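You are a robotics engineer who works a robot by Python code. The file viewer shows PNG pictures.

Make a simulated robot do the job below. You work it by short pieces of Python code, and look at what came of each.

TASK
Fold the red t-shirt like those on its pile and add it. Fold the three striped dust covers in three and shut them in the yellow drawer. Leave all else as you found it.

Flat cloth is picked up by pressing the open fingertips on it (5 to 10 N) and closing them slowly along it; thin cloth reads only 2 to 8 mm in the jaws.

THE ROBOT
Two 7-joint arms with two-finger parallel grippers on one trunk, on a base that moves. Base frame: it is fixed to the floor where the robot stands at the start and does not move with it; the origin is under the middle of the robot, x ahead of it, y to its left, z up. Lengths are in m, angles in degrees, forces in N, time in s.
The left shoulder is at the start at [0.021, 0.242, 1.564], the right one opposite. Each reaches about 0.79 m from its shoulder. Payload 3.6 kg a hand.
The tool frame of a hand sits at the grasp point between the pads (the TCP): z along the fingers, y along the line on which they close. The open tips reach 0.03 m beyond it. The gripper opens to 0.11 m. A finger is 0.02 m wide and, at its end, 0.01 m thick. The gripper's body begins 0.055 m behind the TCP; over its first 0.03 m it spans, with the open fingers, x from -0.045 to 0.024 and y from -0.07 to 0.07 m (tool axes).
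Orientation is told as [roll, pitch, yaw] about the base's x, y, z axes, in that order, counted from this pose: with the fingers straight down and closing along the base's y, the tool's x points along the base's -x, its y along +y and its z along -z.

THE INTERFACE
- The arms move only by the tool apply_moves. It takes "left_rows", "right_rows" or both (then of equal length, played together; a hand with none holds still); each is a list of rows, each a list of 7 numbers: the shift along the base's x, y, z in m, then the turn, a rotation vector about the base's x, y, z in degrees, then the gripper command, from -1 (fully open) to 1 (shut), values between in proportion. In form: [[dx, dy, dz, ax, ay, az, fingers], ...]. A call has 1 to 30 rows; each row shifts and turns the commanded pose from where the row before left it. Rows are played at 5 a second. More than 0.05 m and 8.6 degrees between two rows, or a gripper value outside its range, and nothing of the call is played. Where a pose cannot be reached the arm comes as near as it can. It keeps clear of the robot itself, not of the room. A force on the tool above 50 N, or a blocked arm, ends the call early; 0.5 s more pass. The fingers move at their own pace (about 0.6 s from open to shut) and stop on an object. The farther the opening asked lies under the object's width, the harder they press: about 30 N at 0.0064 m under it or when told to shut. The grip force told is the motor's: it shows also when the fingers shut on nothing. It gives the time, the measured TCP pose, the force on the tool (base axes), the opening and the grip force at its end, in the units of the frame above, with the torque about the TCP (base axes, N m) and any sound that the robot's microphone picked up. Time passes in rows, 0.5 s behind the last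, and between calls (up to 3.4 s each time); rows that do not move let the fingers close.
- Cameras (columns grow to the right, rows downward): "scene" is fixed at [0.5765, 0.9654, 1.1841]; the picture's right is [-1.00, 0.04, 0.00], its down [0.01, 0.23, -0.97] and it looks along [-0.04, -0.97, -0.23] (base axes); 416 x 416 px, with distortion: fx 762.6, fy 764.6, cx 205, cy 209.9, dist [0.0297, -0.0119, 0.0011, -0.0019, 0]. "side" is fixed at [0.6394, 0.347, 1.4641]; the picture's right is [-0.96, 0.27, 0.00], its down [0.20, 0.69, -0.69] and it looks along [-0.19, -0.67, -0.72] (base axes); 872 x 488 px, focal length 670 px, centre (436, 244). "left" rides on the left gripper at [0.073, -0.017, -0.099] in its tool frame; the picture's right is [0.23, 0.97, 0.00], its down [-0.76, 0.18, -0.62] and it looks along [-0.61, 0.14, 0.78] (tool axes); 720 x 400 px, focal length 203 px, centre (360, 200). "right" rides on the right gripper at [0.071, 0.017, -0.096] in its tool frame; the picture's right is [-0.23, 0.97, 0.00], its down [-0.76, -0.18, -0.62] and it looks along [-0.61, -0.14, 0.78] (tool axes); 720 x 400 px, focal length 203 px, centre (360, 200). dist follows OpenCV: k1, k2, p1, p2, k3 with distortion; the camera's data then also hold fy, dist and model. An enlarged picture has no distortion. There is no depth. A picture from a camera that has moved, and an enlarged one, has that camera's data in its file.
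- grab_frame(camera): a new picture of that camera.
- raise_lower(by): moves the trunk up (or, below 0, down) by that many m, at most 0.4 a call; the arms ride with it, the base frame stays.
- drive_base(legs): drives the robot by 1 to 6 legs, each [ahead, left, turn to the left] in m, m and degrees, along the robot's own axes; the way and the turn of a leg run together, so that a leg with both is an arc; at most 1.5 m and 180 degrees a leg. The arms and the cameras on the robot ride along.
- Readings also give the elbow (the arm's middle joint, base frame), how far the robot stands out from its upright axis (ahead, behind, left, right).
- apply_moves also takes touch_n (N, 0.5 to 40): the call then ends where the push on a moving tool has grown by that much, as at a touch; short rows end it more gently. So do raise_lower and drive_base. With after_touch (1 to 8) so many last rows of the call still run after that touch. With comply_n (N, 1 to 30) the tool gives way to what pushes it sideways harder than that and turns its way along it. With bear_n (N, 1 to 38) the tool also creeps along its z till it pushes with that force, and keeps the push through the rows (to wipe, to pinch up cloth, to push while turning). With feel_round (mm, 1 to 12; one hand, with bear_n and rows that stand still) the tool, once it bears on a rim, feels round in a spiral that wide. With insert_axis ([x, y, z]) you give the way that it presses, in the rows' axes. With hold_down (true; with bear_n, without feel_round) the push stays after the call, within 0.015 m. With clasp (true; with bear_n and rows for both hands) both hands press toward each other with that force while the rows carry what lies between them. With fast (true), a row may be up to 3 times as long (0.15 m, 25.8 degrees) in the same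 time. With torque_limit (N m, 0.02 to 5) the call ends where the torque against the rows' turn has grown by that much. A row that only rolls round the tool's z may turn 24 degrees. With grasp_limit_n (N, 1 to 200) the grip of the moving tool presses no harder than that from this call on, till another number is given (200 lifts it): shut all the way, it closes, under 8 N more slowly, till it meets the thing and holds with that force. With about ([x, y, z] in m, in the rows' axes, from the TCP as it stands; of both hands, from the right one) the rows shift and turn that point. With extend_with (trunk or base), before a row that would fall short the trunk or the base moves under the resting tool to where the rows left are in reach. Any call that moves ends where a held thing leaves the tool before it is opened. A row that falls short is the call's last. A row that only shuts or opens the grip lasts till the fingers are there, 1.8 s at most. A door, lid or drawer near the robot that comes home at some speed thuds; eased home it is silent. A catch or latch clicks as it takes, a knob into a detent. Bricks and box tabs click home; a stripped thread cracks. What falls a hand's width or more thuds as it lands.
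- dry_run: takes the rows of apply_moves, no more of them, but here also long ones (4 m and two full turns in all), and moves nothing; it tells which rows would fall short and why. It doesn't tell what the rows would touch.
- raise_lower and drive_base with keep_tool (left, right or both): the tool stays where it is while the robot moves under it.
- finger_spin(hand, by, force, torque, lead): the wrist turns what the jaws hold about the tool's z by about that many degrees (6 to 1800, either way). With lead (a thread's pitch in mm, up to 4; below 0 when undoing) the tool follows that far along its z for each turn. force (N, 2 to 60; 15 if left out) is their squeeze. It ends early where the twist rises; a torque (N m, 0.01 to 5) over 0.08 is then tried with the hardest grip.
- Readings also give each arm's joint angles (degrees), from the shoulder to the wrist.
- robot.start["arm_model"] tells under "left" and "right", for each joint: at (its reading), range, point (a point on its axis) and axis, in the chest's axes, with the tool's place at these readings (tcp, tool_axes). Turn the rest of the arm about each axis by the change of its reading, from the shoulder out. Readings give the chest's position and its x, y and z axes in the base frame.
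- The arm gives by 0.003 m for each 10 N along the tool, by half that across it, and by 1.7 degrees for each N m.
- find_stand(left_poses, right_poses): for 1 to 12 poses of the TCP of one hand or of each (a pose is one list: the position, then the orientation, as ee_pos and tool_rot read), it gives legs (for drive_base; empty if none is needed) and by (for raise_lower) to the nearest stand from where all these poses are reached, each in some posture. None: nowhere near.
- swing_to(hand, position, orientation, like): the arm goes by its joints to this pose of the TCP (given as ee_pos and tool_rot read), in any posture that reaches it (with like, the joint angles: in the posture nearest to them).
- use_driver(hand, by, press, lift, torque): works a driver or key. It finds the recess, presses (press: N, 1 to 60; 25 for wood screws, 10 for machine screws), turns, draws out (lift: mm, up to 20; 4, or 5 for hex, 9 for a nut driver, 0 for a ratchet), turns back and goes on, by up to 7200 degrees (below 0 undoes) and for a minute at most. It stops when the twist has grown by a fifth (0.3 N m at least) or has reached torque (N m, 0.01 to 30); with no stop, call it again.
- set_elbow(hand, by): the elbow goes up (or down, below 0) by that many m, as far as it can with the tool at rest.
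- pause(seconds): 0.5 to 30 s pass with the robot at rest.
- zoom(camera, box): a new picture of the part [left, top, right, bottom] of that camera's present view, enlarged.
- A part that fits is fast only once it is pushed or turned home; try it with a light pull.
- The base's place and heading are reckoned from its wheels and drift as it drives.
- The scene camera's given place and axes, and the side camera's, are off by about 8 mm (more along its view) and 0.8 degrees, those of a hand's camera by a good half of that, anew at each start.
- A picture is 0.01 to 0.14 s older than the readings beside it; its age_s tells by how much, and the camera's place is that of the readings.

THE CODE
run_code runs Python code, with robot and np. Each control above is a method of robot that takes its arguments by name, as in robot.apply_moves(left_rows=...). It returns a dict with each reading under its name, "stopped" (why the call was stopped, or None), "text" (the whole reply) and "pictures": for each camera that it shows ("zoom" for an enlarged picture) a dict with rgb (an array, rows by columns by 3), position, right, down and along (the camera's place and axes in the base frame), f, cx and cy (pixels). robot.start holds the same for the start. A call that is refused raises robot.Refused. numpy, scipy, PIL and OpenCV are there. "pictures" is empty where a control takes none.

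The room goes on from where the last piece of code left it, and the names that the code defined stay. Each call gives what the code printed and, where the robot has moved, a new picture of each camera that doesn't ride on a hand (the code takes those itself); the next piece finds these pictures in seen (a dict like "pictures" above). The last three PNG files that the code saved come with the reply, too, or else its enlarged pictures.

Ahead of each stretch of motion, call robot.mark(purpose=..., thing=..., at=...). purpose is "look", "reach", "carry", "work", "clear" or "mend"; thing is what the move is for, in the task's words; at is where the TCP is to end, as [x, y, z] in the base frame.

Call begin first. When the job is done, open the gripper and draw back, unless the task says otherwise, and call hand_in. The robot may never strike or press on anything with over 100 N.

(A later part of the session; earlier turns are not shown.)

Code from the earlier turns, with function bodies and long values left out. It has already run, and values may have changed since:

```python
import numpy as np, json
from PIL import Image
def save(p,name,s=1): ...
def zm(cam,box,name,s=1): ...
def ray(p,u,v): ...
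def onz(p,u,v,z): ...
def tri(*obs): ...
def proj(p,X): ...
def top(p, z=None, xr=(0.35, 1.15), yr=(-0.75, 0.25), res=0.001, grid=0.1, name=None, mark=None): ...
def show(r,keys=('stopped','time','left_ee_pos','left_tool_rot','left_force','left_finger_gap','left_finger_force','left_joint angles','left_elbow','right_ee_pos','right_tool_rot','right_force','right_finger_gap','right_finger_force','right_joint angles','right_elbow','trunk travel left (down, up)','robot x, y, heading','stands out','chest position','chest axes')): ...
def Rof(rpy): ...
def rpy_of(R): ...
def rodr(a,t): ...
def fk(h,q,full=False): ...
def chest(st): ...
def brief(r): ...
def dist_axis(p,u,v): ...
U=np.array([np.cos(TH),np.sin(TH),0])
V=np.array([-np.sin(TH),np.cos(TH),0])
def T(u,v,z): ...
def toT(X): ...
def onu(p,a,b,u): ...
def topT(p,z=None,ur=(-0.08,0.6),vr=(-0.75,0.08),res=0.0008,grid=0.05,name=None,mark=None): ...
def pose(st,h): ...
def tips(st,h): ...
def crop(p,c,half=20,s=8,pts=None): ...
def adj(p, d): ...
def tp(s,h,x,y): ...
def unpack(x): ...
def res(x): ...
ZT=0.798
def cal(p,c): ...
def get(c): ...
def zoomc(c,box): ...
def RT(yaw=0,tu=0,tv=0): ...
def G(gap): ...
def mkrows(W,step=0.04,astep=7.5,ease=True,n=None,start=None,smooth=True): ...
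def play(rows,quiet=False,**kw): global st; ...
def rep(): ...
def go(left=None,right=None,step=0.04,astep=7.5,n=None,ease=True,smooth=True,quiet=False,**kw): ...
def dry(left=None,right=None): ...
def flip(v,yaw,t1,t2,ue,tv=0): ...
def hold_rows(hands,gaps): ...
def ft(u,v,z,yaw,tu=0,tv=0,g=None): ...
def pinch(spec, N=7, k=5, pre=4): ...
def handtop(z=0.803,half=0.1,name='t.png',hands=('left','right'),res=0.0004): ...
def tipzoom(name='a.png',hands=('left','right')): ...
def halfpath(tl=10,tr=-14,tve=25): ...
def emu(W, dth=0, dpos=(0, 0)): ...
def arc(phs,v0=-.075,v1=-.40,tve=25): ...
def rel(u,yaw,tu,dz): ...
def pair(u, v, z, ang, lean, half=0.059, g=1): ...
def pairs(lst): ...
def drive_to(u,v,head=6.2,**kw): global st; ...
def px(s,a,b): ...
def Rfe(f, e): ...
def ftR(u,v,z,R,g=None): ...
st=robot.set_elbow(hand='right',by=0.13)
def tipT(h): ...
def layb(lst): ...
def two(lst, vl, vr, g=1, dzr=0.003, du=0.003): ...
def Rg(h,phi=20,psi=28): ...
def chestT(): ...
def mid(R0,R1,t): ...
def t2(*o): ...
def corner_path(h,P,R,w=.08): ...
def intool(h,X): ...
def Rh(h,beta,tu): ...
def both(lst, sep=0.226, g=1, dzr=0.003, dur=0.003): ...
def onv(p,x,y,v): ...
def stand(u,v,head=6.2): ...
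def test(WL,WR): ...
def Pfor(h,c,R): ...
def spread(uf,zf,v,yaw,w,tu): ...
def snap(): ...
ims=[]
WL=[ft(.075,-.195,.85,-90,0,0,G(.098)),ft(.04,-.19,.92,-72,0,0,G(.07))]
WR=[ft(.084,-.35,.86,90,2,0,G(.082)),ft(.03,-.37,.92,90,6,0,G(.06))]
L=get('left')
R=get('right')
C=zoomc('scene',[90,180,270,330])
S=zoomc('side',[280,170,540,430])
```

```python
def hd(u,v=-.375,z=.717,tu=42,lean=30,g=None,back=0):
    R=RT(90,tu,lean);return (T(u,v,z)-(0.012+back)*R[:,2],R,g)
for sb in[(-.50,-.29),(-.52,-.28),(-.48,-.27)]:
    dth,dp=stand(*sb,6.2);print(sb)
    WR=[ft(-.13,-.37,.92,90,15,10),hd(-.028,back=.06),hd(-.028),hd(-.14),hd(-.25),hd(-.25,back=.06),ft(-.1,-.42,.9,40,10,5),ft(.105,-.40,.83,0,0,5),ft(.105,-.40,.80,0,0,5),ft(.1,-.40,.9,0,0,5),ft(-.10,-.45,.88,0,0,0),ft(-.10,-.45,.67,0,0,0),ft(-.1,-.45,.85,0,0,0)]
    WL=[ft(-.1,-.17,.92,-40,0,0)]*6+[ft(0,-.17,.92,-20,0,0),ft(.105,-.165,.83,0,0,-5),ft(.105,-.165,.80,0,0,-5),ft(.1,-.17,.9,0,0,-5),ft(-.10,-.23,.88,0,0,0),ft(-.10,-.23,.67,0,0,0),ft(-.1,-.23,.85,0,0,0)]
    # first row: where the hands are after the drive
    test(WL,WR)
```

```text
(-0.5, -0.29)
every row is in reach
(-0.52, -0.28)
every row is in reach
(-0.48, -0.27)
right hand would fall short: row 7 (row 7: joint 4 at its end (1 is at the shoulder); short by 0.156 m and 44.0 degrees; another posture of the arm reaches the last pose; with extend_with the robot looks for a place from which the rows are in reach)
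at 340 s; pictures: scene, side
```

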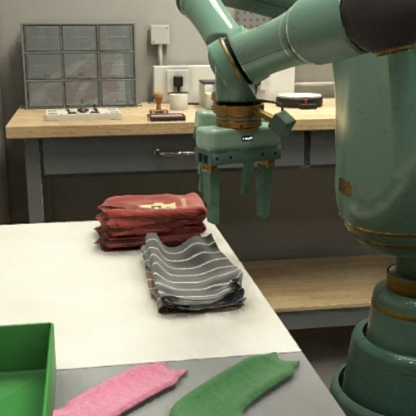

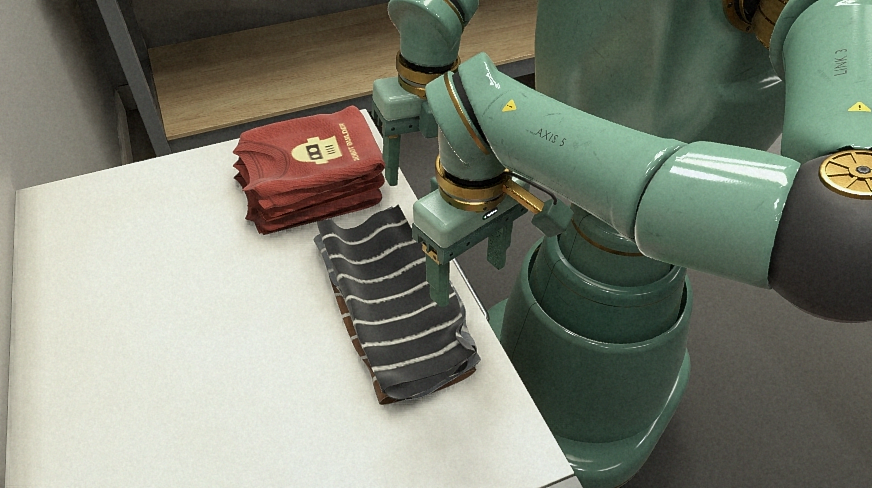

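```python
robot.mark(purpose='reach',thing='handle of the yellow drawer',at=[float(x) for x in hd(-.028)[0]])
drive_to(-.512,-.285)
WR=[ft(-.125,-.34,.85,90,24,17,G(.045)),hd(-.028,back=.075,g=G(.036))]
if 'every row' in dry(right=WR+[hd(-.028),hd(-.14),hd(-.25)]):
    go(right=WR,step=.035,astep=7)
    R2=get('right');L2=get('left');Image.fromarray(np.vstack([L2['rgb'],R2['rgb']])).resize((1440,1600)).save('a.png')
```

```text
t=342.1 stopped=None
 L pos=[0.2979, 0.0003, 0.9485] rot=[-0.6, 0.0, -66.0] F=[0.0, 0.2, 0.0] gap=0.07 gf=0.0 q=[101.0, 51.7, -106.2, 127.0, 111.8, -93.1, 31.2] elbow=[0.173, 0.2541, 1.2019]
 R pos=[0.3047, -0.1805, 0.9496] rot=[-6.2, -0.2, 96.4] F=[0.3, -0.2, -0.3] gap=0.0598 gf=0.1 q=[114.4, 2.9, -116.2, 111.2, 111.3, -73.3, 35.9] elbow=[0.3371, -0.4331, 1.275]
 base=[-0.0608, -0.2442, 6.1] chest=[-0.0087, -0.2378, 1.2006] cx=[0.9848, 0.1078, -0.136] trunk=[-0.314, 0.449] out=[0.44, 0.31, 0.54, 0.31]
 T: L [-0.1366 -0.0804  0.9485] R [-0.1494 -0.2609  0.9496]
 base T [-0.5196 -0.2847  0.    ]
every row is in reach
t=344.6 stopped=None
 L pos=[0.2978, 0.0001, 0.9487] rot=[-0.6, 0.0, -66.0] F=[-0.1, 0.2, 0.1] gap=0.07 gf=0.1 q=[101.0, 51.7, -106.1, 127.0, 111.8, -93.1, 31.2] elbow=[0.173, 0.2541, 1.2019]
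 R pos=[0.3916, -0.3297, 0.7734] rot=[-45.9, -21.9, 117.5] F=[1.7, -0.8, -0.8] gap=0.0368 gf=0.1 q=[72.4, 45.2, -121.3, 108.6, -11.1, -37.5, 45.8] elbow=[0.2651, -0.656, 1.083]
 base=[-0.0607, -0.2443, 6.1] chest=[-0.0089, -0.238, 1.2006] cx=[0.9849, 0.1077, -0.1357] trunk=[-0.314, 0.449] out=[0.48, 0.31, 0.54, 0.52]
  !! right joints allow a turn about the tool's z of: [260.0, -250.0]
 T: L [-0.1367 -0.0806  0.9487] R [-0.0791 -0.4186  0.7734]
at 345 s; pictures: scene, side, a.png
```

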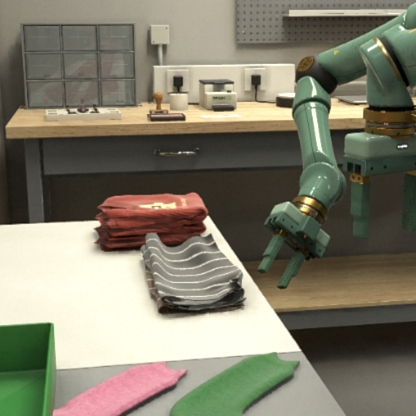

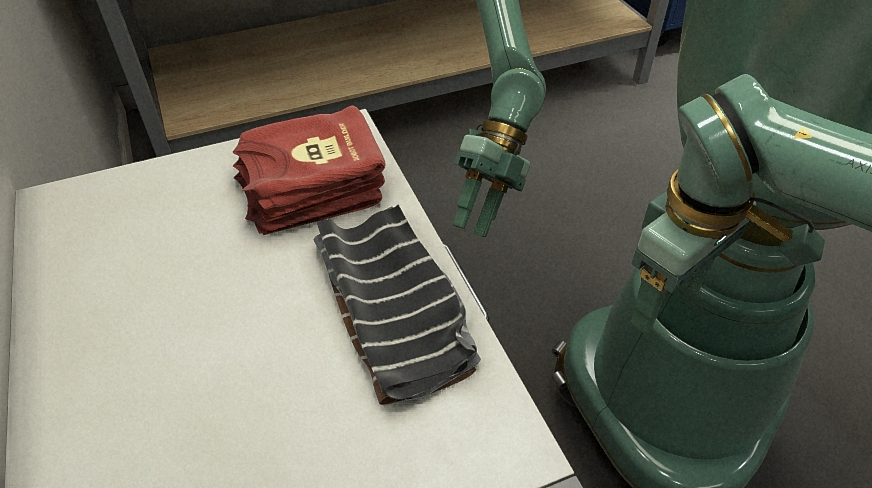

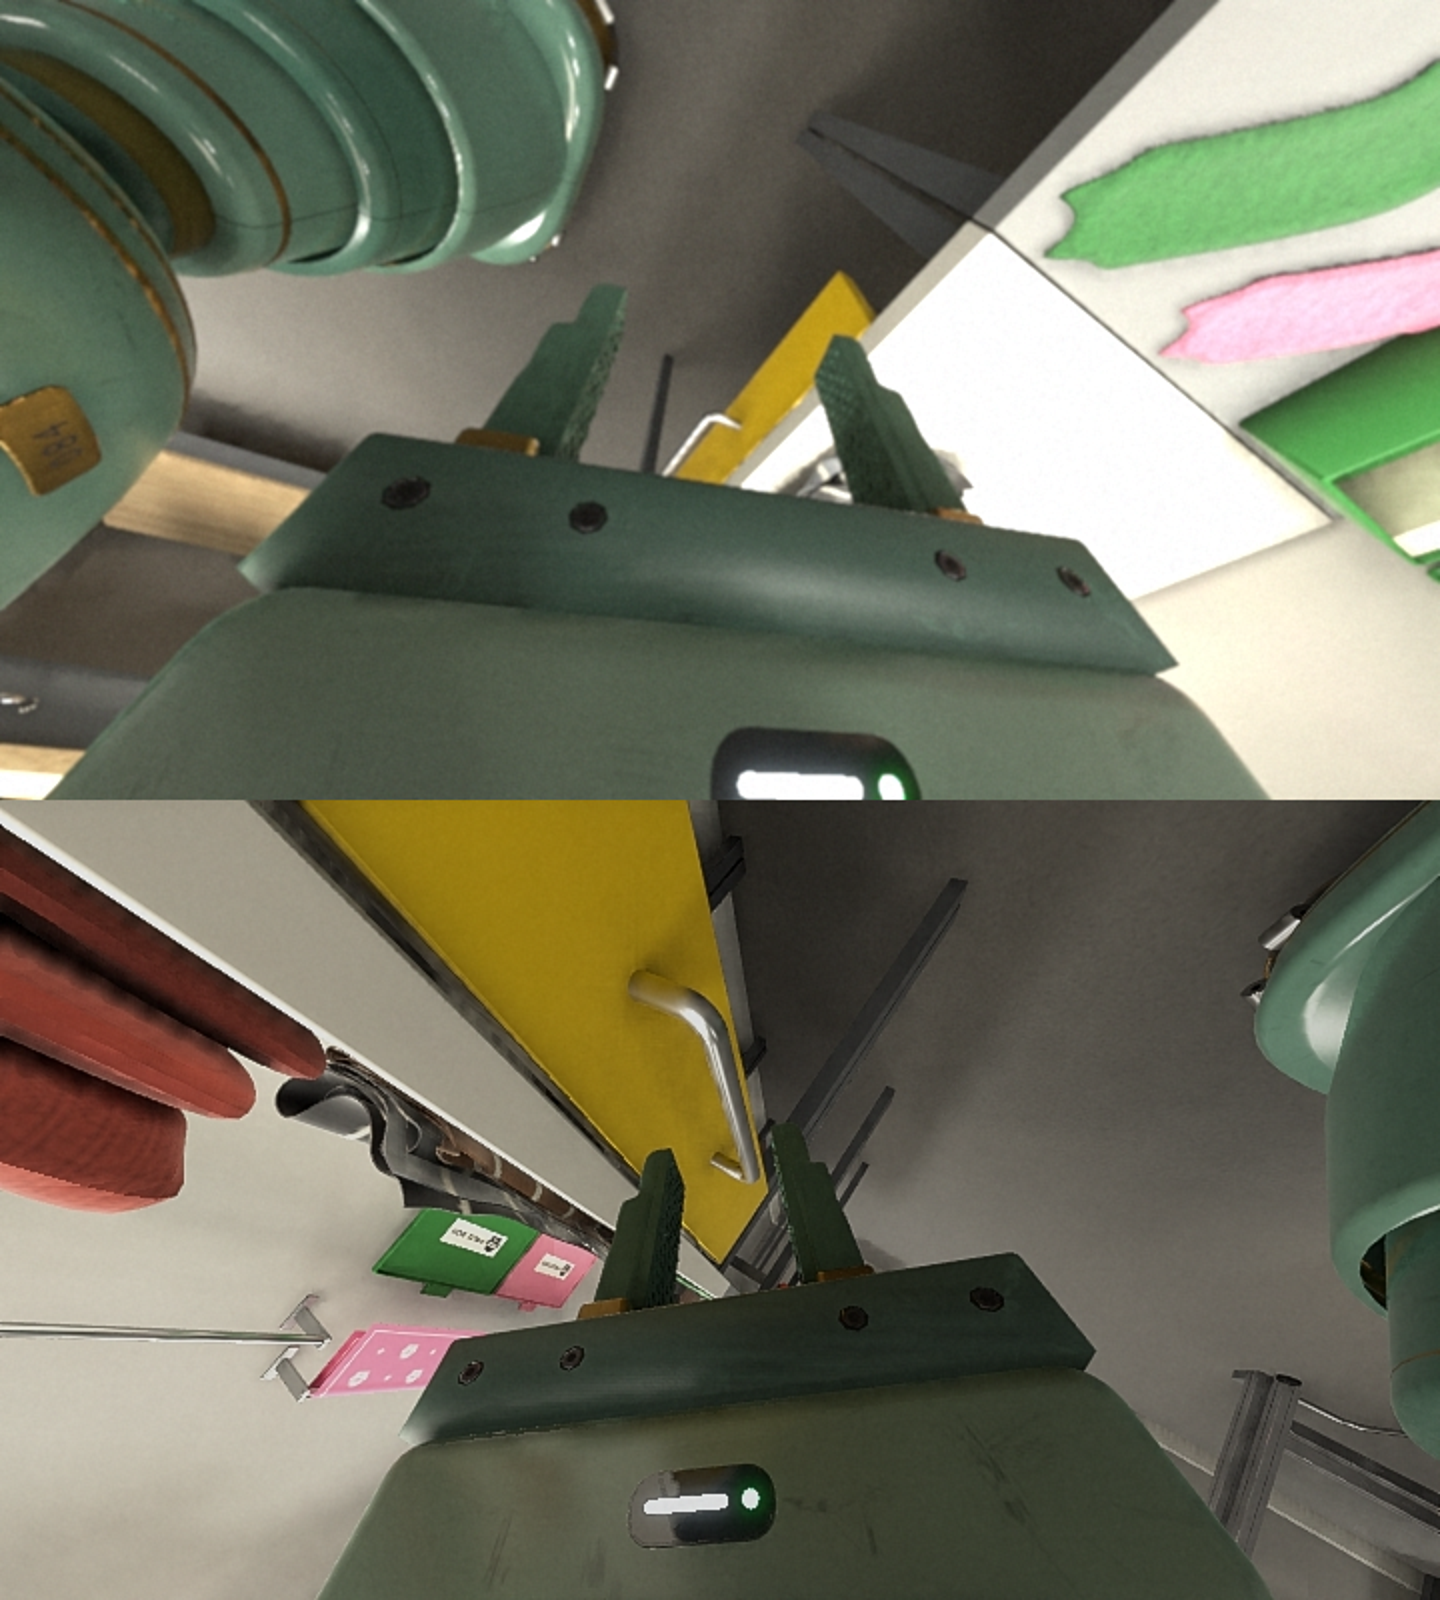

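```python
print('right bend',t2((R2,706/2,216/2),(R,822/2,103/2)))
print('left bend',t2((R2,751/2,376/2),(R,831/2,311/2)),t2((R2,751/2,376/2),(L2,710/2,418/2)),t2((R2,751/2,376/2),(L2,710/2,418/2),(R,831/2,311/2),(L,591/2,245/2)))
print('left root',t2((R2,714/2,358/2),(L2,740/2,425/2)))
print('right root on v=-.429',onv(R2,635/2,184/2,-.429))
# table edge as this camera has it now
print('edge',[toT(onz(R2,x/2,y/2,ZT)).round(4) for x,y in[(20,25),(500,385)]],[toT(onz(L2,x/2,y/2,ZT)).round(4) for x,y in[(992,235),(880,350)]])
print('front bottom left',onu(L2,840/2,270/2,.012))
```

```text
right bend (array([-0.0303, -0.4277,  0.714 ]), [0.0012, 0.0012])
left bend (array([-0.0281, -0.2748,  0.7125]), [0.0015, 0.0015]) (array([-0.0329, -0.2764,  0.7124]), [0.003, 0.003]) (array([-0.0313, -0.2758,  0.7121]), [0.0019, 0.0043, 0.0046, 0.0018])
left root (array([ 0.0019, -0.2696,  0.7112]), [0.0039, 0.0039])
right root on v=-.429 [ 0.0049 -0.429   0.7141]
edge [array([-0.136 , -0.5439,  0.798 ]), array([-0.1258, -0.5444,  0.798 ])] [array([-0.0054, -0.0017,  0.798 ]), array([-0.0036, -0.0917,  0.798 ])]
front bottom left [ 0.012  -0.0934  0.6244]
at 345 s; pictures: none, as the robot has not moved
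```

```python
def hd(u,v=-.37,z=.7135,tu=42,lean=30,g=None,back=0):
    R=RT(90,tu,lean);return (T(u,v,z)-(0.016+back)*R[:,2],R,g)
ok=go(right=[hd(-.031,back=.02,g=G(.029)),hd(-.031,g=G(.029))],step=.02)
save(zoomc('right',[280,100,440,220]),'a.png',1.4)
print(st['right_force'])
if ok and np.linalg.norm(st['right_force'])<6:
    play(hold_rows(['right'],[.016,0,0]))
    save(zoomc('right',[280,100,440,220]),'b.png',1.4)
```

```text
t=346.2 stopped=None
 L pos=[0.2978, 0.0001, 0.9487] rot=[-0.6, 0.0, -66.0] F=[-0.1, 0.2, 0.2] gap=0.07 gf=0.1 q=[101.0, 51.6, -106.2, 127.0, 111.8, -93.1, 31.2] elbow=[0.173, 0.2541, 1.2019]
 R pos=[0.4264, -0.2855, 0.7232] rot=[-46.4, -21.7, 117.1] F=[1.5, -1.1, -0.9] gap=0.0308 gf=0.0 q=[66.7, 32.7, -117.9, 90.4, -14.8, -33.1, 50.1] elbow=[0.281, -0.597, 1.044]
 base=[-0.0607, -0.2443, 6.1] chest=[-0.009, -0.238, 1.2008] cx=[0.9849, 0.1077, -0.1356] trunk=[-0.314, 0.449] out=[0.51, 0.31, 0.54, 0.47]
  !! right joints allow a turn about the tool's z of: [260.0, -260.0]
 T: L [-0.1367 -0.0806  0.9487] R [-0.0397 -0.3784  0.7232]
[1.5, -1.1, -0.9]
t=347.6 stopped=None
 L pos=[0.2978, 0.0002, 0.9486] rot=[-0.6, 0.0, -66.0] F=[-0.2, 0.2, 0.1] gap=0.07 gf=0.1 q=[101.0, 51.7, -106.2, 127.0, 111.8, -93.1, 31.2] elbow=[0.173, 0.2541, 1.2019]
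 R pos=[0.4264, -0.2851, 0.7237] rot=[-46.3, -21.7, 117.2] F=[3.4, -1.4, 0.9] gap=0.0118 gf=25.1 q=[66.8, 32.6, -118.1, 90.5, -14.5, -33.2, 49.9] elbow=[0.281, -0.597, 1.044]
 base=[-0.0607, -0.2443, 6.1] chest=[-0.0089, -0.2379, 1.2008] cx=[0.9849, 0.1077, -0.1356] trunk=[-0.314, 0.449] out=[0.51, 0.31, 0.54, 0.47]
  !! left_mean force: [-0.1, 0.27, 0.16]
  !! right_mean force: [2.08, -1.1, -0.46]
  !! right joints allow a turn about the tool's z of: [260.0, -260.0]
 T: L [-0.1367 -0.0805  0.9486] R [-0.0397 -0.378   0.7237]
at 348 s; pictures: scene, side, a.png, b.png
```

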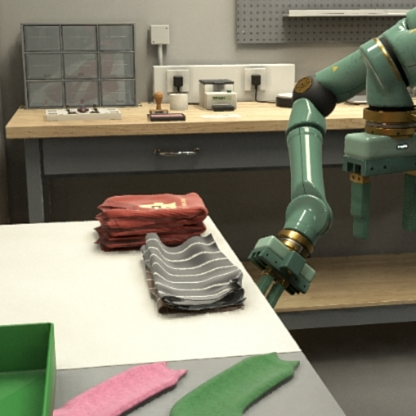

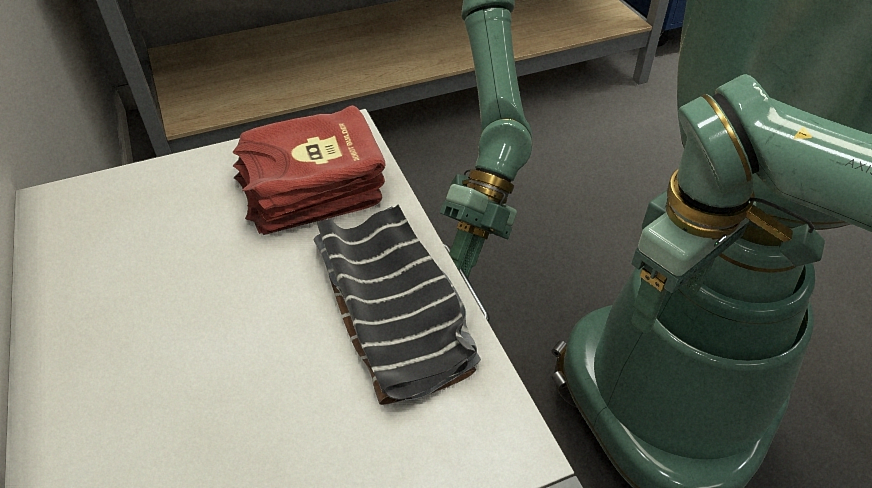

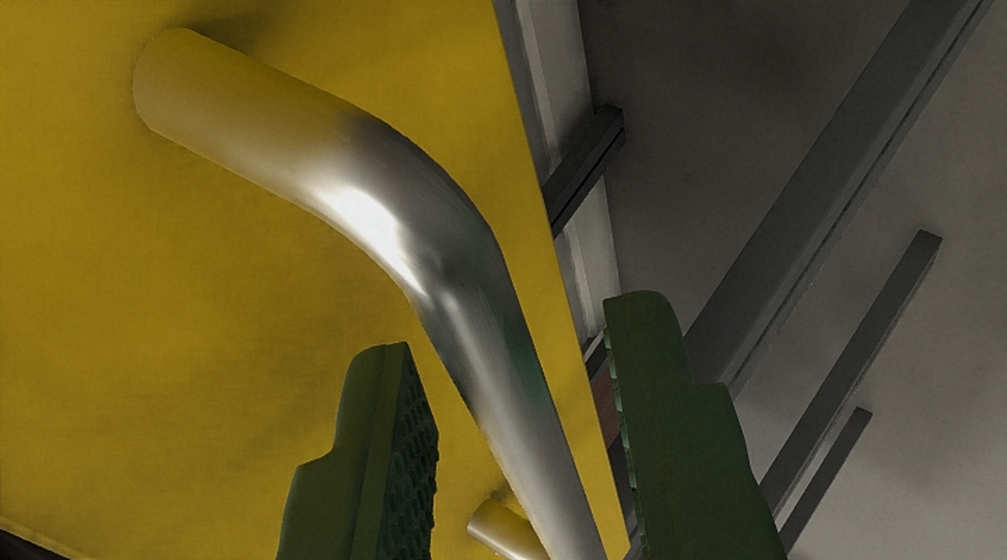

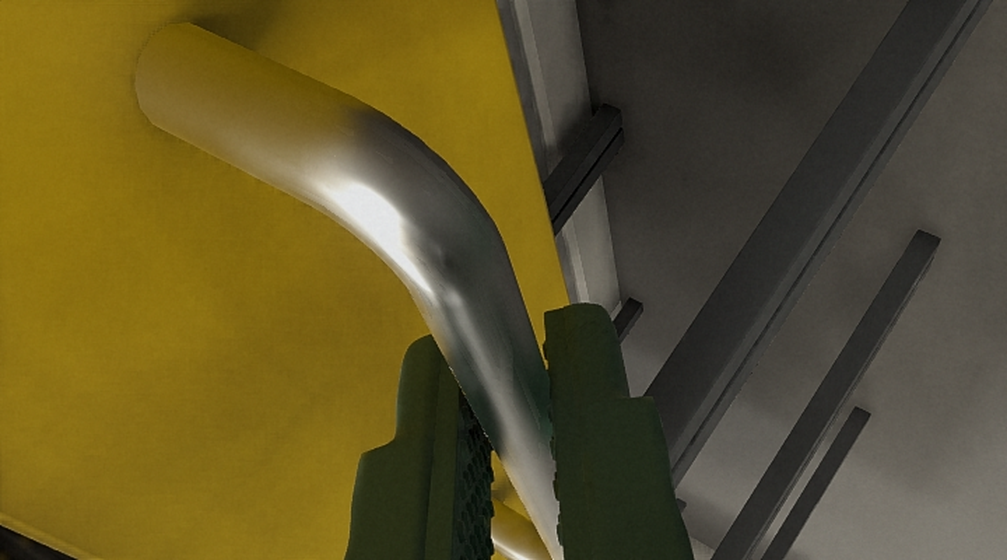

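```python
p0,R0=pose(st,'right');HP0=p0.copy()
w=np.array([.3,.6]+[1]*11+[.8,.6,.4,.2]);w=w/w.sum()*.225
rows=[list(-U*x)+[0,0,0,1.0] for x in w]
robot.mark(purpose='work',thing='yellow drawer',at=[float(x) for x in p0-U*.225])
play({'right_rows':np.array(rows).round(5).tolist()},comply_n=8)
print(st['text'][-600:])
R2=get('right');L2=get('left');Image.fromarray(np.vstack([L2['rgb'],R2['rgb']])).resize((1080,1200)).save('a.png')
```

```text
t=351.4 stopped=None
 L pos=[0.2979, 0.0002, 0.9485] rot=[-0.6, 0.0, -66.0] F=[0.0, 0.3, 0.3] gap=0.07 gf=0.0 q=[101.0, 51.7, -106.2, 127.0, 111.8, -93.1, 31.2] elbow=[0.173, 0.2541, 1.2019]
 R pos=[0.2035, -0.3094, 0.7226] rot=[-46.4, -21.4, 117.0] F=[3.9, 0.7, -0.9] gap=0.0118 gf=25.4 q=[40.4, 43.2, -115.7, 116.8, -24.2, -64.4, 48.5] elbow=[0.1781, -0.6559, 0.985]
 base=[-0.0607, -0.2443, 6.1] chest=[-0.0088, -0.2379, 1.2008] cx=[0.9849, 0.1077, -0.1358] trunk=[-0.314, 0.449] out=[0.44, 0.31, 0.54, 0.51]
  !! right joints allow a turn about the tool's z of: [280.0, -250.0]
 T: L [-0.1366 -0.0805  0.9485] R [-0.2639 -0.3781  0.7226]
4, 0.7226]
right_tool_rot: [-46.4, -21.4, 117.0]
right_force: [3.9, 0.7, -0.9]
right_ft_torque: [0.08, -0.07, 0.17]
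right_finger_gap: 0.0118
right_finger_force: 25.4
right_joint angles: [40.4, 43.2, -115.7, 116.8, -24.2, -64.4, 48.5]
right_elbow: [0.1781, -0.6559, 0.985]
right joints allow a turn about the tool's z of: [280.0, -250.0]
trunk travel left (down, up): [-0.314, 0.449]
robot x, y, heading: [-0.0607, -0.2443, 6.1]
stands out: [0.44, 0.31, 0.54, 0.51]
chest position: [-0.0088, -0.2379, 1.2008]
chest axes: [[0.9849, 0.1077, -0.1358], [-0.1087, 0.9941, -0.0001], [0.135, 0.0148, 0.9907]]
at 351 s; pictures: scene, side, a.png
```

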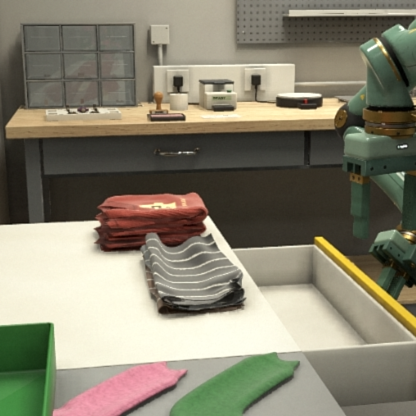

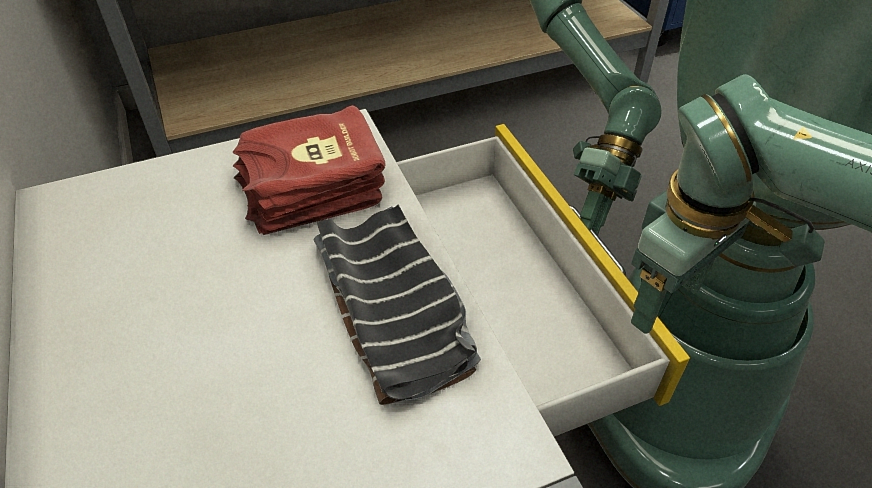

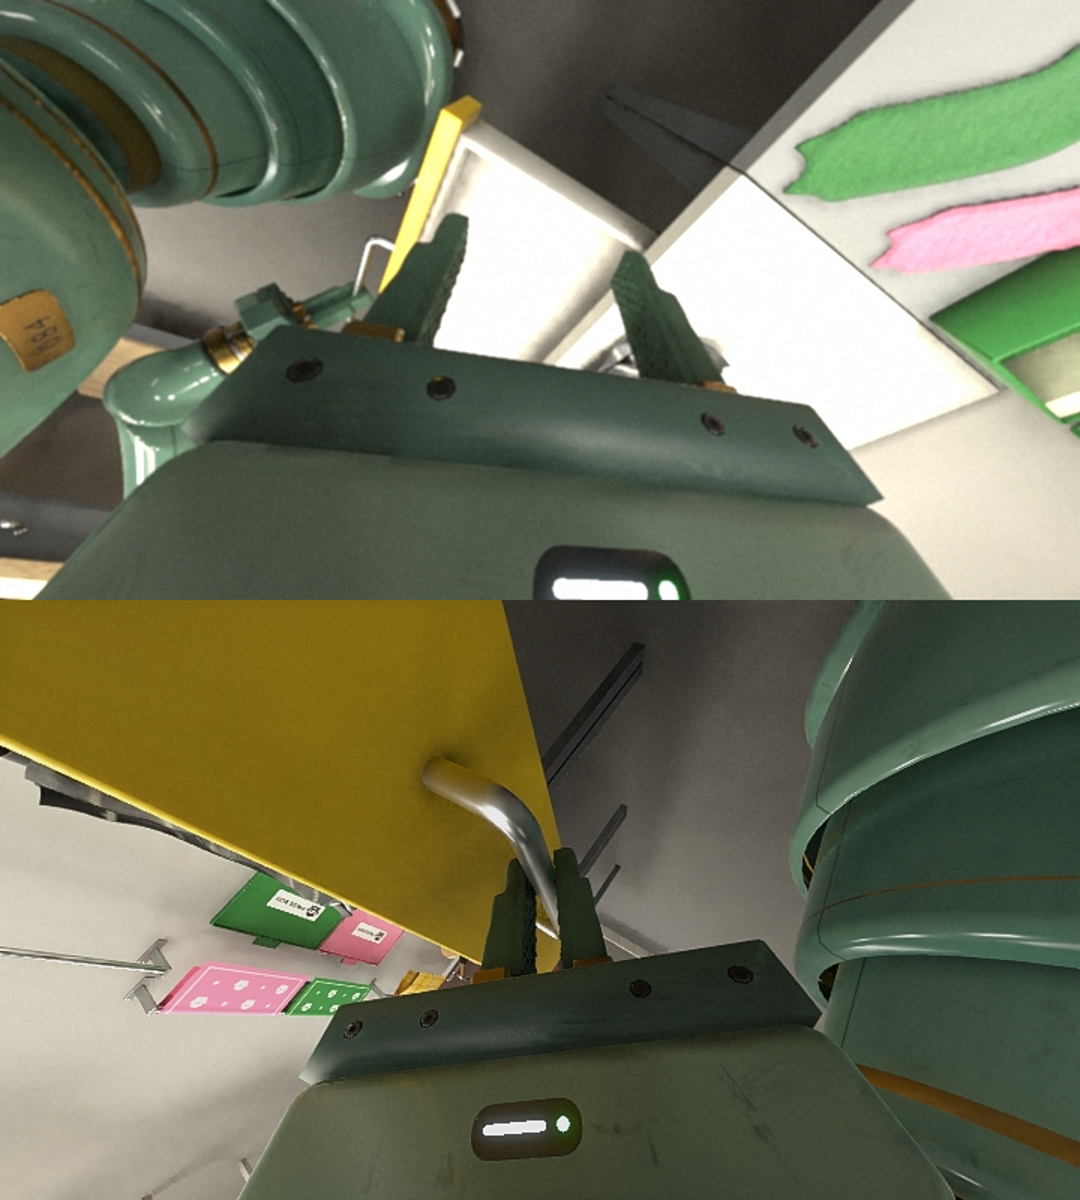

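```python
S=zoomc('side',[380,100,720,440]);C=zoomc('scene',[216,216,416,416]);save(S,'a.png',1.5);save(C,'b.png',2)
S2=zoomc('side',[280,180,520,430]);topT(S2,z=0.803,ur=(0,0.2),vr=(-0.5,-0.11),res=0.0004,grid=0.02,name='c.png')
```

```text
at 351 s; pictures: a.png, b.png, c.png
```

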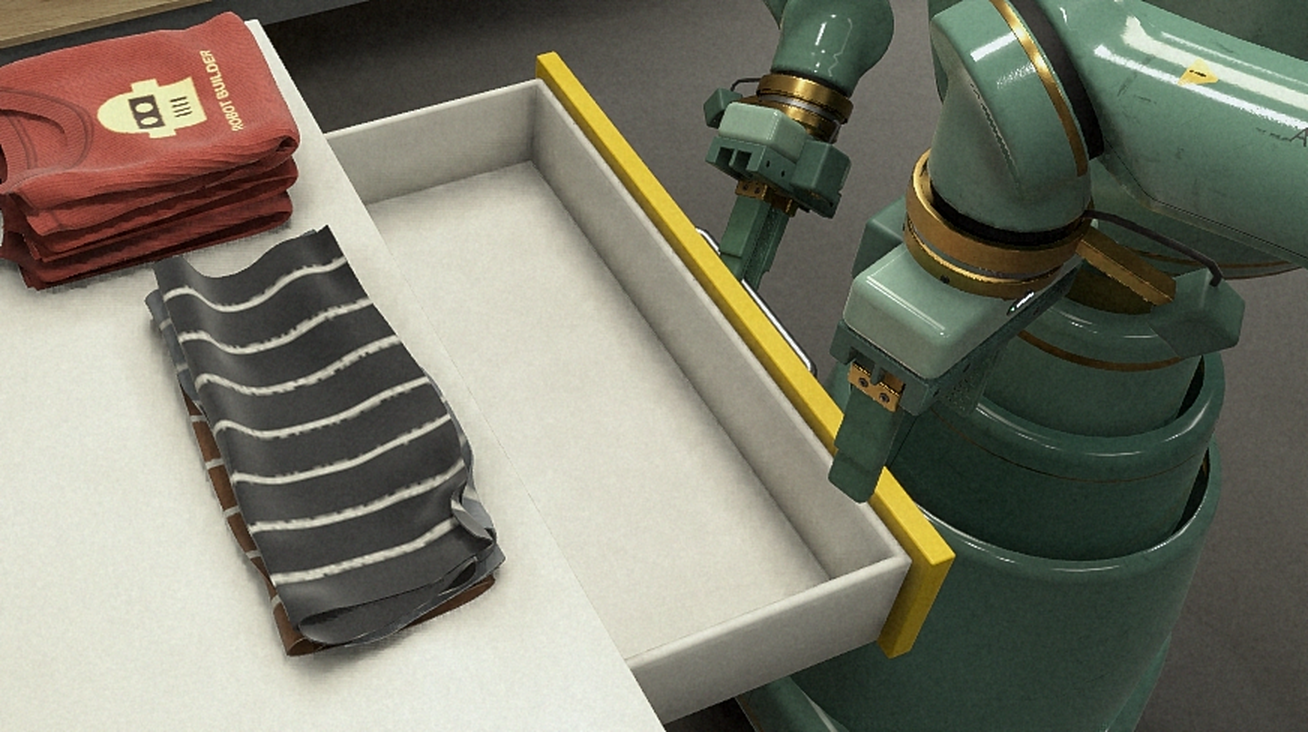

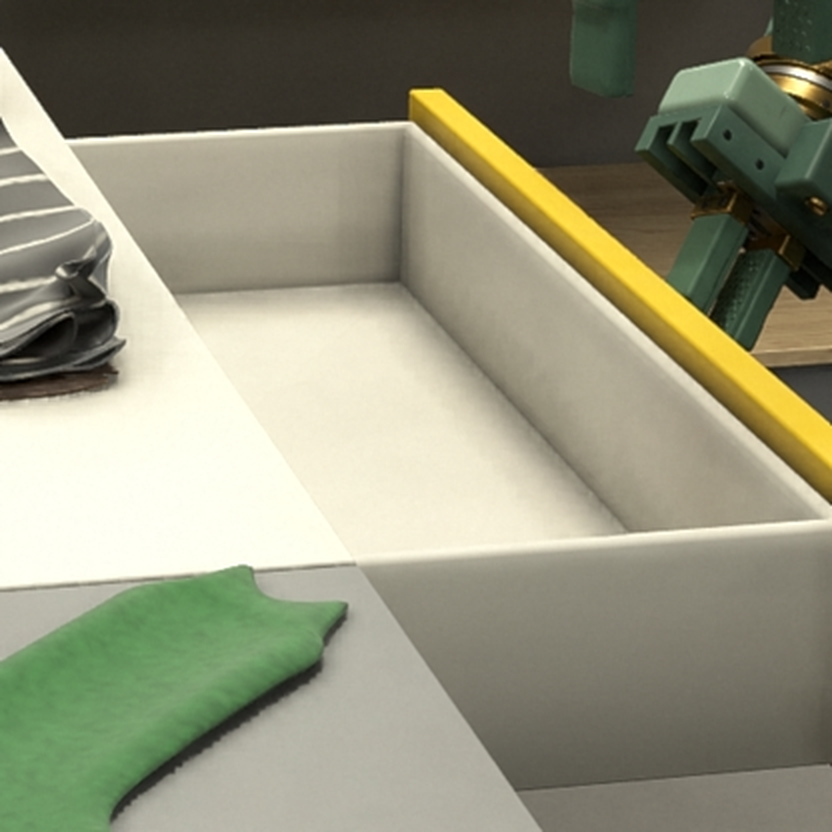

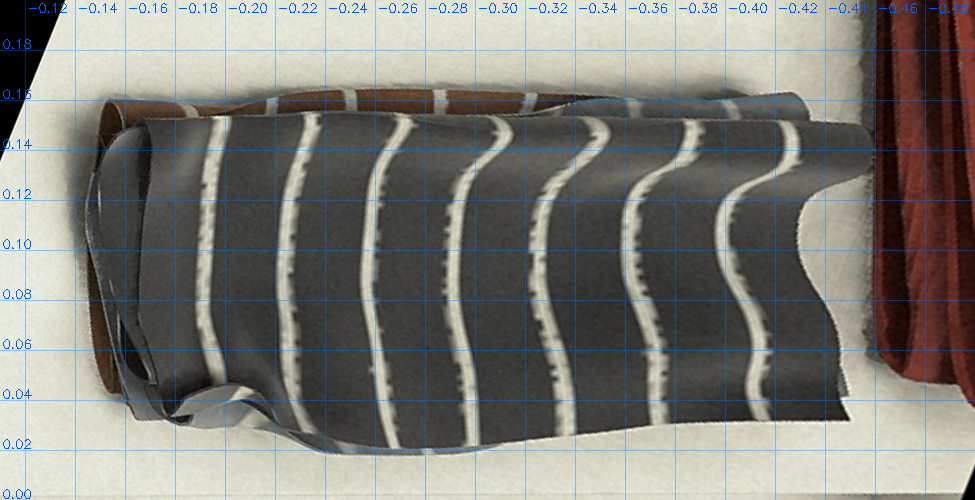

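```python
print('floor far corner',t2((S,531/1.5,160/1.5),(C,401/2,282/2)))
print('rim far corner',t2((S,535/1.5,84/1.5),(C,407/2,126/2)))
print('front top far',t2((S,555/1.5,53/1.5),(C,441/2,90/2)))
print('rim near inner',onu(S,893/1.5,556/1.5,-.194),'front top near',onu(S,955/1.5,555/1.5,-.221))
for z in(.745,.755):print('rim near',toT(onz(S,893/1.5,556/1.5,z)),toT(onz(C,800/2,520/2,z)))
print('rim near tri',t2((S,893/1.5,556/1.5),(L2,468/1.5,137/1.5)))
```

```text
floor far corner (array([-0.1945, -0.5907,  0.6757]), [0.001, 0.001])
rim far corner (array([-0.1944, -0.5919,  0.7543]), [0.0021, 0.0021])
front top far (array([-0.2167, -0.6063,  0.7678]), [0.0008, 0.0008])
rim near inner [-0.194  -0.1108  0.7534] front top near [-0.221  -0.0932  0.7637]
rim near [-0.1992 -0.1148  0.745 ] [-0.1973 -0.1305  0.745 ]
rim near [-0.193  -0.1101  0.755 ] [-0.1871 -0.1085  0.755 ]
rim near tri (array([-0.2003, -0.1082,  0.7454]), [0.0063, 0.0063])
at 351 s; pictures: none, as the robot has not moved
```

```python
pr,Rr=pose(st,'right');pl,Rl=pose(st,'left')
RpL,RpR=RT(0,0,-6),RT(0,0,6)
WR=[(pr-.002*Rr[:,2],Rr,G(.03)),(pr-.045*Rr[:,2],Rr,G(.032)),ftR(-.235,-.41,.82,mid(Rr,RpR,.25),G(.04)),ftR(-.08,-.41,.875,mid(Rr,RpR,.7),G(.05)),ftR(.08,-.402,.875,RpR,G(.054)),ftR(.098,-.402,.855,RpR,G(.054))]
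WL=[(pl,Rl,G(.07)),(pl,Rl,G(.07)),ftR(-.11,-.09,.915,mid(Rl,RpL,.15),G(.065)),ftR(-.01,-.13,.895,mid(Rl,RpL,.6),G(.06)),ftR(.08,-.162,.87,RpL,G(.056)),ftR(.098,-.164,.85,RpL,G(.056))]
if 'every row' in dry(WL+[ftR(.098,-.164,.8,RpL)],WR+[ftR(.098,-.402,.8,RpR)]):
    robot.mark(purpose='clear',thing='handle of the yellow drawer',at=[float(x) for x in WR[1][0]])
    play(hold_rows(['right'],[.03]),quiet=True)
    robot.mark(purpose='reach',thing='stack of the three folded dust covers',at=[float(x) for x in T(.098,-.402,.835)])
    go(WL[1:],WR[1:],step=.04,astep=8)
    print('elbows',toT(np.array(st['left_elbow'])),toT(np.array(st['right_elbow'])))
    handtop(half=.08,z=.805)
    R2=get('right');L2=get('left');Image.fromarray(np.vstack([L2['rgb'],R2['rgb']])).resize((1080,1200)).save('a.png')
```

```text
right hand would fall short: row 3, 4 (row 3: joint 4 at its end (1 is at the shoulder); short by 0.014 m and 4.0 degrees; another posture of the arm reaches the last pose; with extend_with the robot looks for a place from which the rows are in reach)
at 351 s; pictures: scene, side
```

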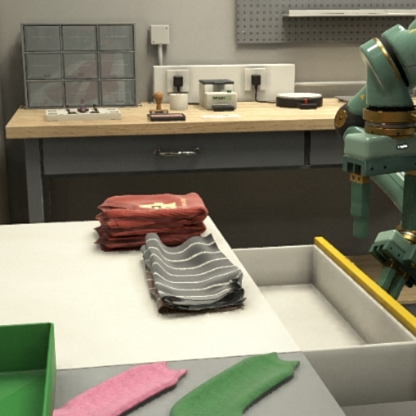

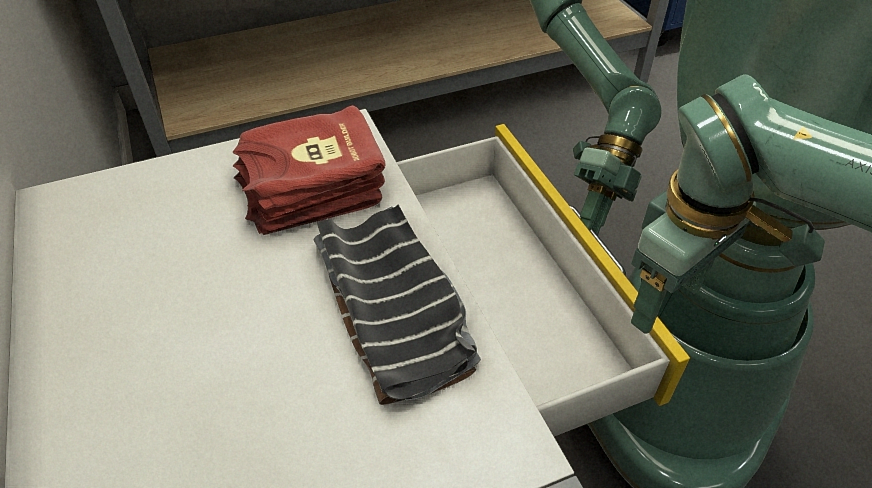

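```python
WR=[(pr-.002*Rr[:,2],Rr,G(.03)),(pr-.04*Rr[:,2],Rr,G(.032)),ft(-.24,-.405,.795,80,18,27,G(.04)),ft(-.085,-.41,.86,35,5,14,G(.05)),ftR(.075,-.402,.878,RpR,G(.054)),ftR(.098,-.402,.855,RpR,G(.054))]
if 'every row' in dry(WL+[ftR(.098,-.164,.8,RpL)],WR+[ftR(.098,-.402,.8,RpR)]):
    robot.mark(purpose='clear',thing='handle of the yellow drawer',at=[float(x) for x in WR[1][0]])
    play(hold_rows(['right'],[.03]),quiet=True)
    robot.mark(purpose='reach',thing='stack of the three folded dust covers',at=[float(x) for x in T(.098,-.402,.835)])
    go(WL[1:],WR[1:],step=.04,astep=8)
    print('elbows',toT(np.array(st['left_elbow'])),toT(np.array(st['right_elbow'])))
    handtop(half=.08,z=.805)
    R2=get('right');L2=get('left');Image.fromarray(np.vstack([L2['rgb'],R2['rgb']])).resize((1080,1200)).save('a.png')
```

```text
every row is in reach
t=356.2 stopped=None
 L pos=[0.5398, -0.0541, 0.8796] rot=[-6.1, 0.1, 6.2] F=[0.3, 0.0, 0.1] gap=0.0578 gf=0.1 q=[89.4, 13.1, -102.5, 49.1, 122.5, -83.4, 58.8] elbow=[0.283, 0.0801, 1.148]
 R pos=[0.5673, -0.2968, 0.8852] rot=[6.3, 0.1, 5.9] F=[0.1, 0.0, 0.3] gap=0.0538 gf=0.1 q=[88.4, 13.3, -98.5, 49.3, 120.3, -85.9, 60.5] elbow=[0.3453, -0.487, 1.144]
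 base=[-0.0607, -0.2443, 6.1] chest=[-0.0089, -0.238, 1.2013] cx=[0.9849, 0.1078, -0.1353] trunk=[-0.314, 0.449] out=[0.67, 0.31, 0.36, 0.36]
  !! left joints allow a turn about the tool's z of: [230.0, -130.0]
  !! right joints allow a turn about the tool's z of: [130.0, -230.0]
 T: L [ 0.098  -0.1606  0.8796] R [ 0.0992 -0.4049  0.8852]
elbows [-0.1428  0.0005  1.148 ] [-0.1421 -0.57    1.144 ]
at 356 s; pictures: scene, side, t.png, a.png
```

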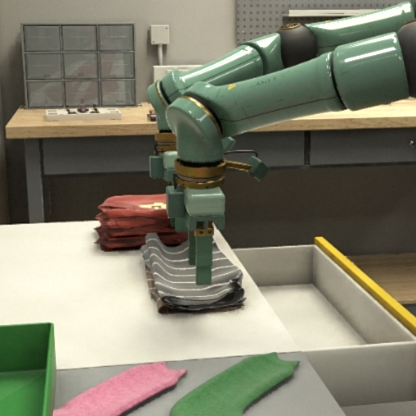

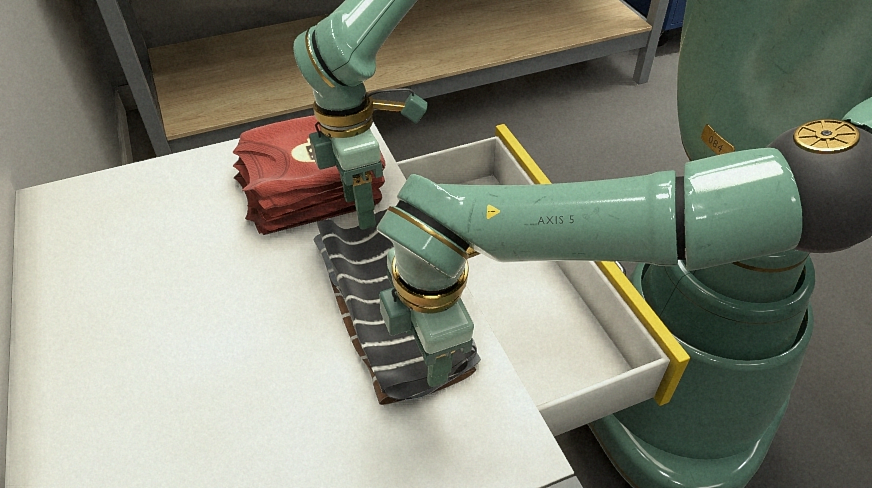

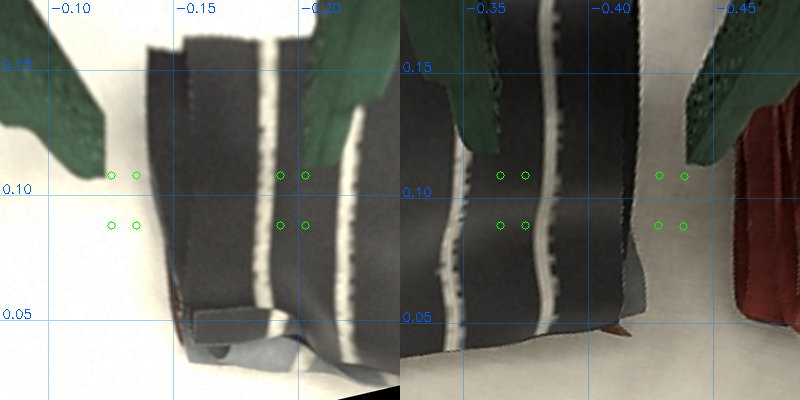

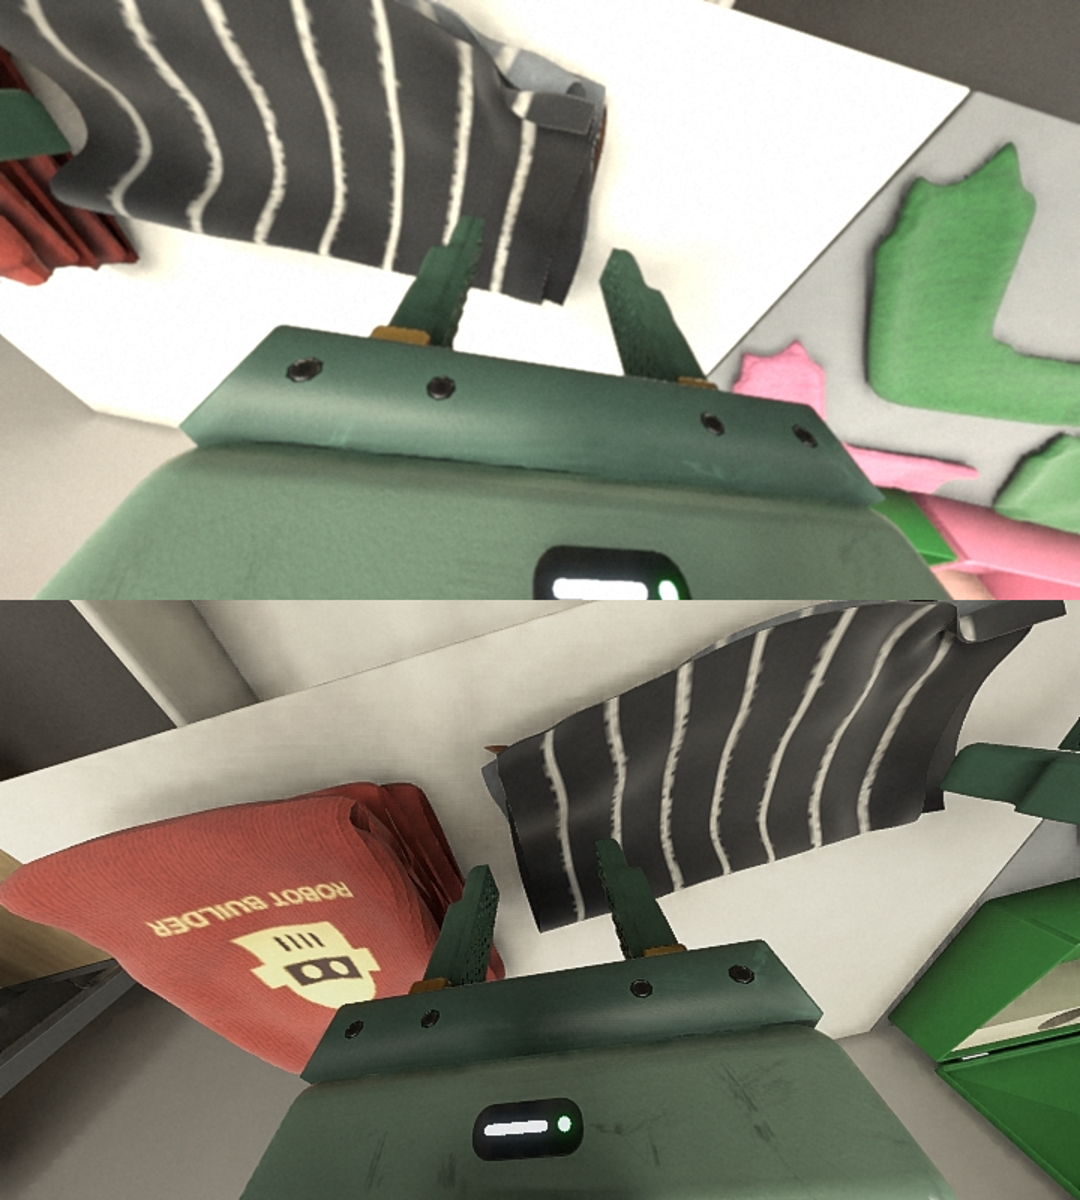

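```python
ok=go([ftR(.098,-.165,.807,RpL,G(.056))],[ftR(.098,-.401,.812,RpR,G(.054))],step=.015)
save(zoomc('scene',[120,190,270,330]),'b.png',1.6)
if ok:
    pinch({'left':(.056,-V*.022),'right':(.054,V*.021)},N=7,k=6,pre=5)
    Lz=zoomc('left',[250,70,490,230]);Rz=zoomc('right',[240,70,480,230])
    Image.fromarray(np.vstack([Lz['rgb'],Rz['rgb']])).resize((1080,1200)).save('a.png')
    save(zoomc('scene',[120,190,270,330]),'c.png',1.6)
```

```text
t=357.5 stopped=None
 L pos=[0.5404, -0.0555, 0.8368] rot=[-6.1, 0.0, 6.2] F=[0.1, 0.0, -0.2] gap=0.0578 gf=0.1 q=[84.3, 9.8, -101.7, 41.8, 119.6, -79.9, 53.9] elbow=[0.281, 0.062, 1.12]
 R pos=[0.5666, -0.2961, 0.841] rot=[5.7, -0.3, 6.4] F=[0.3, 0.1, 0.5] gap=0.0538 gf=0.1 q=[83.6, 10.2, -98.3, 43.0, 116.4, -81.8, 55.7] elbow=[0.339, -0.4701, 1.1181]
 base=[-0.0607, -0.2443, 6.1] chest=[-0.0087, -0.2381, 1.2013] cx=[0.9849, 0.1077, -0.1354] trunk=[-0.314, 0.449] out=[0.68, 0.31, 0.34, 0.34]
  !! left joints allow a turn about the tool's z of: [230.0, -130.0]
  !! right joints allow a turn about the tool's z of: [120.0, -230.0]
 T: L [ 0.0985 -0.1621  0.8368] R [ 0.0985 -0.4041  0.841 ]
t=361.4 stopped=None
 L pos=[0.5417, -0.0781, 0.8357] rot=[-6.2, -0.1, 6.4] F=[-1.5, 0.9, 6.9] gap=0.0103 gf=20.4 q=[83.4, 5.7, -100.8, 37.6, 119.3, -80.4, 54.2] elbow=[0.284, 0.0401, 1.116]
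 R pos=[0.5637, -0.2739, 0.844] rot=[6.1, -0.5, 6.2] F=[-0.8, -1.1, 13.6] gap=0.007 gf=23.6 q=[83.3, 6.8, -97.3, 39.9, 116.2, -82.4, 56.4] elbow=[0.338, -0.4508, 1.117]
 base=[-0.0607, -0.2443, 6.1] chest=[-0.0111, -0.2382, 1.2013] cx=[0.9852, 0.1078, -0.1334] trunk=[-0.314, 0.449] out=[0.67, 0.31, 0.32, 0.32]
  !! left joints allow a turn about the tool's z of: [230.0, -120.0]
  !! right joints allow a turn about the tool's z of: [120.0, -230.0]
 T: L [ 0.0973 -0.1847  0.8357] R [ 0.098  -0.3817  0.844 ]
at 362 s; pictures: scene, side, b.png, a.png, c.png
```

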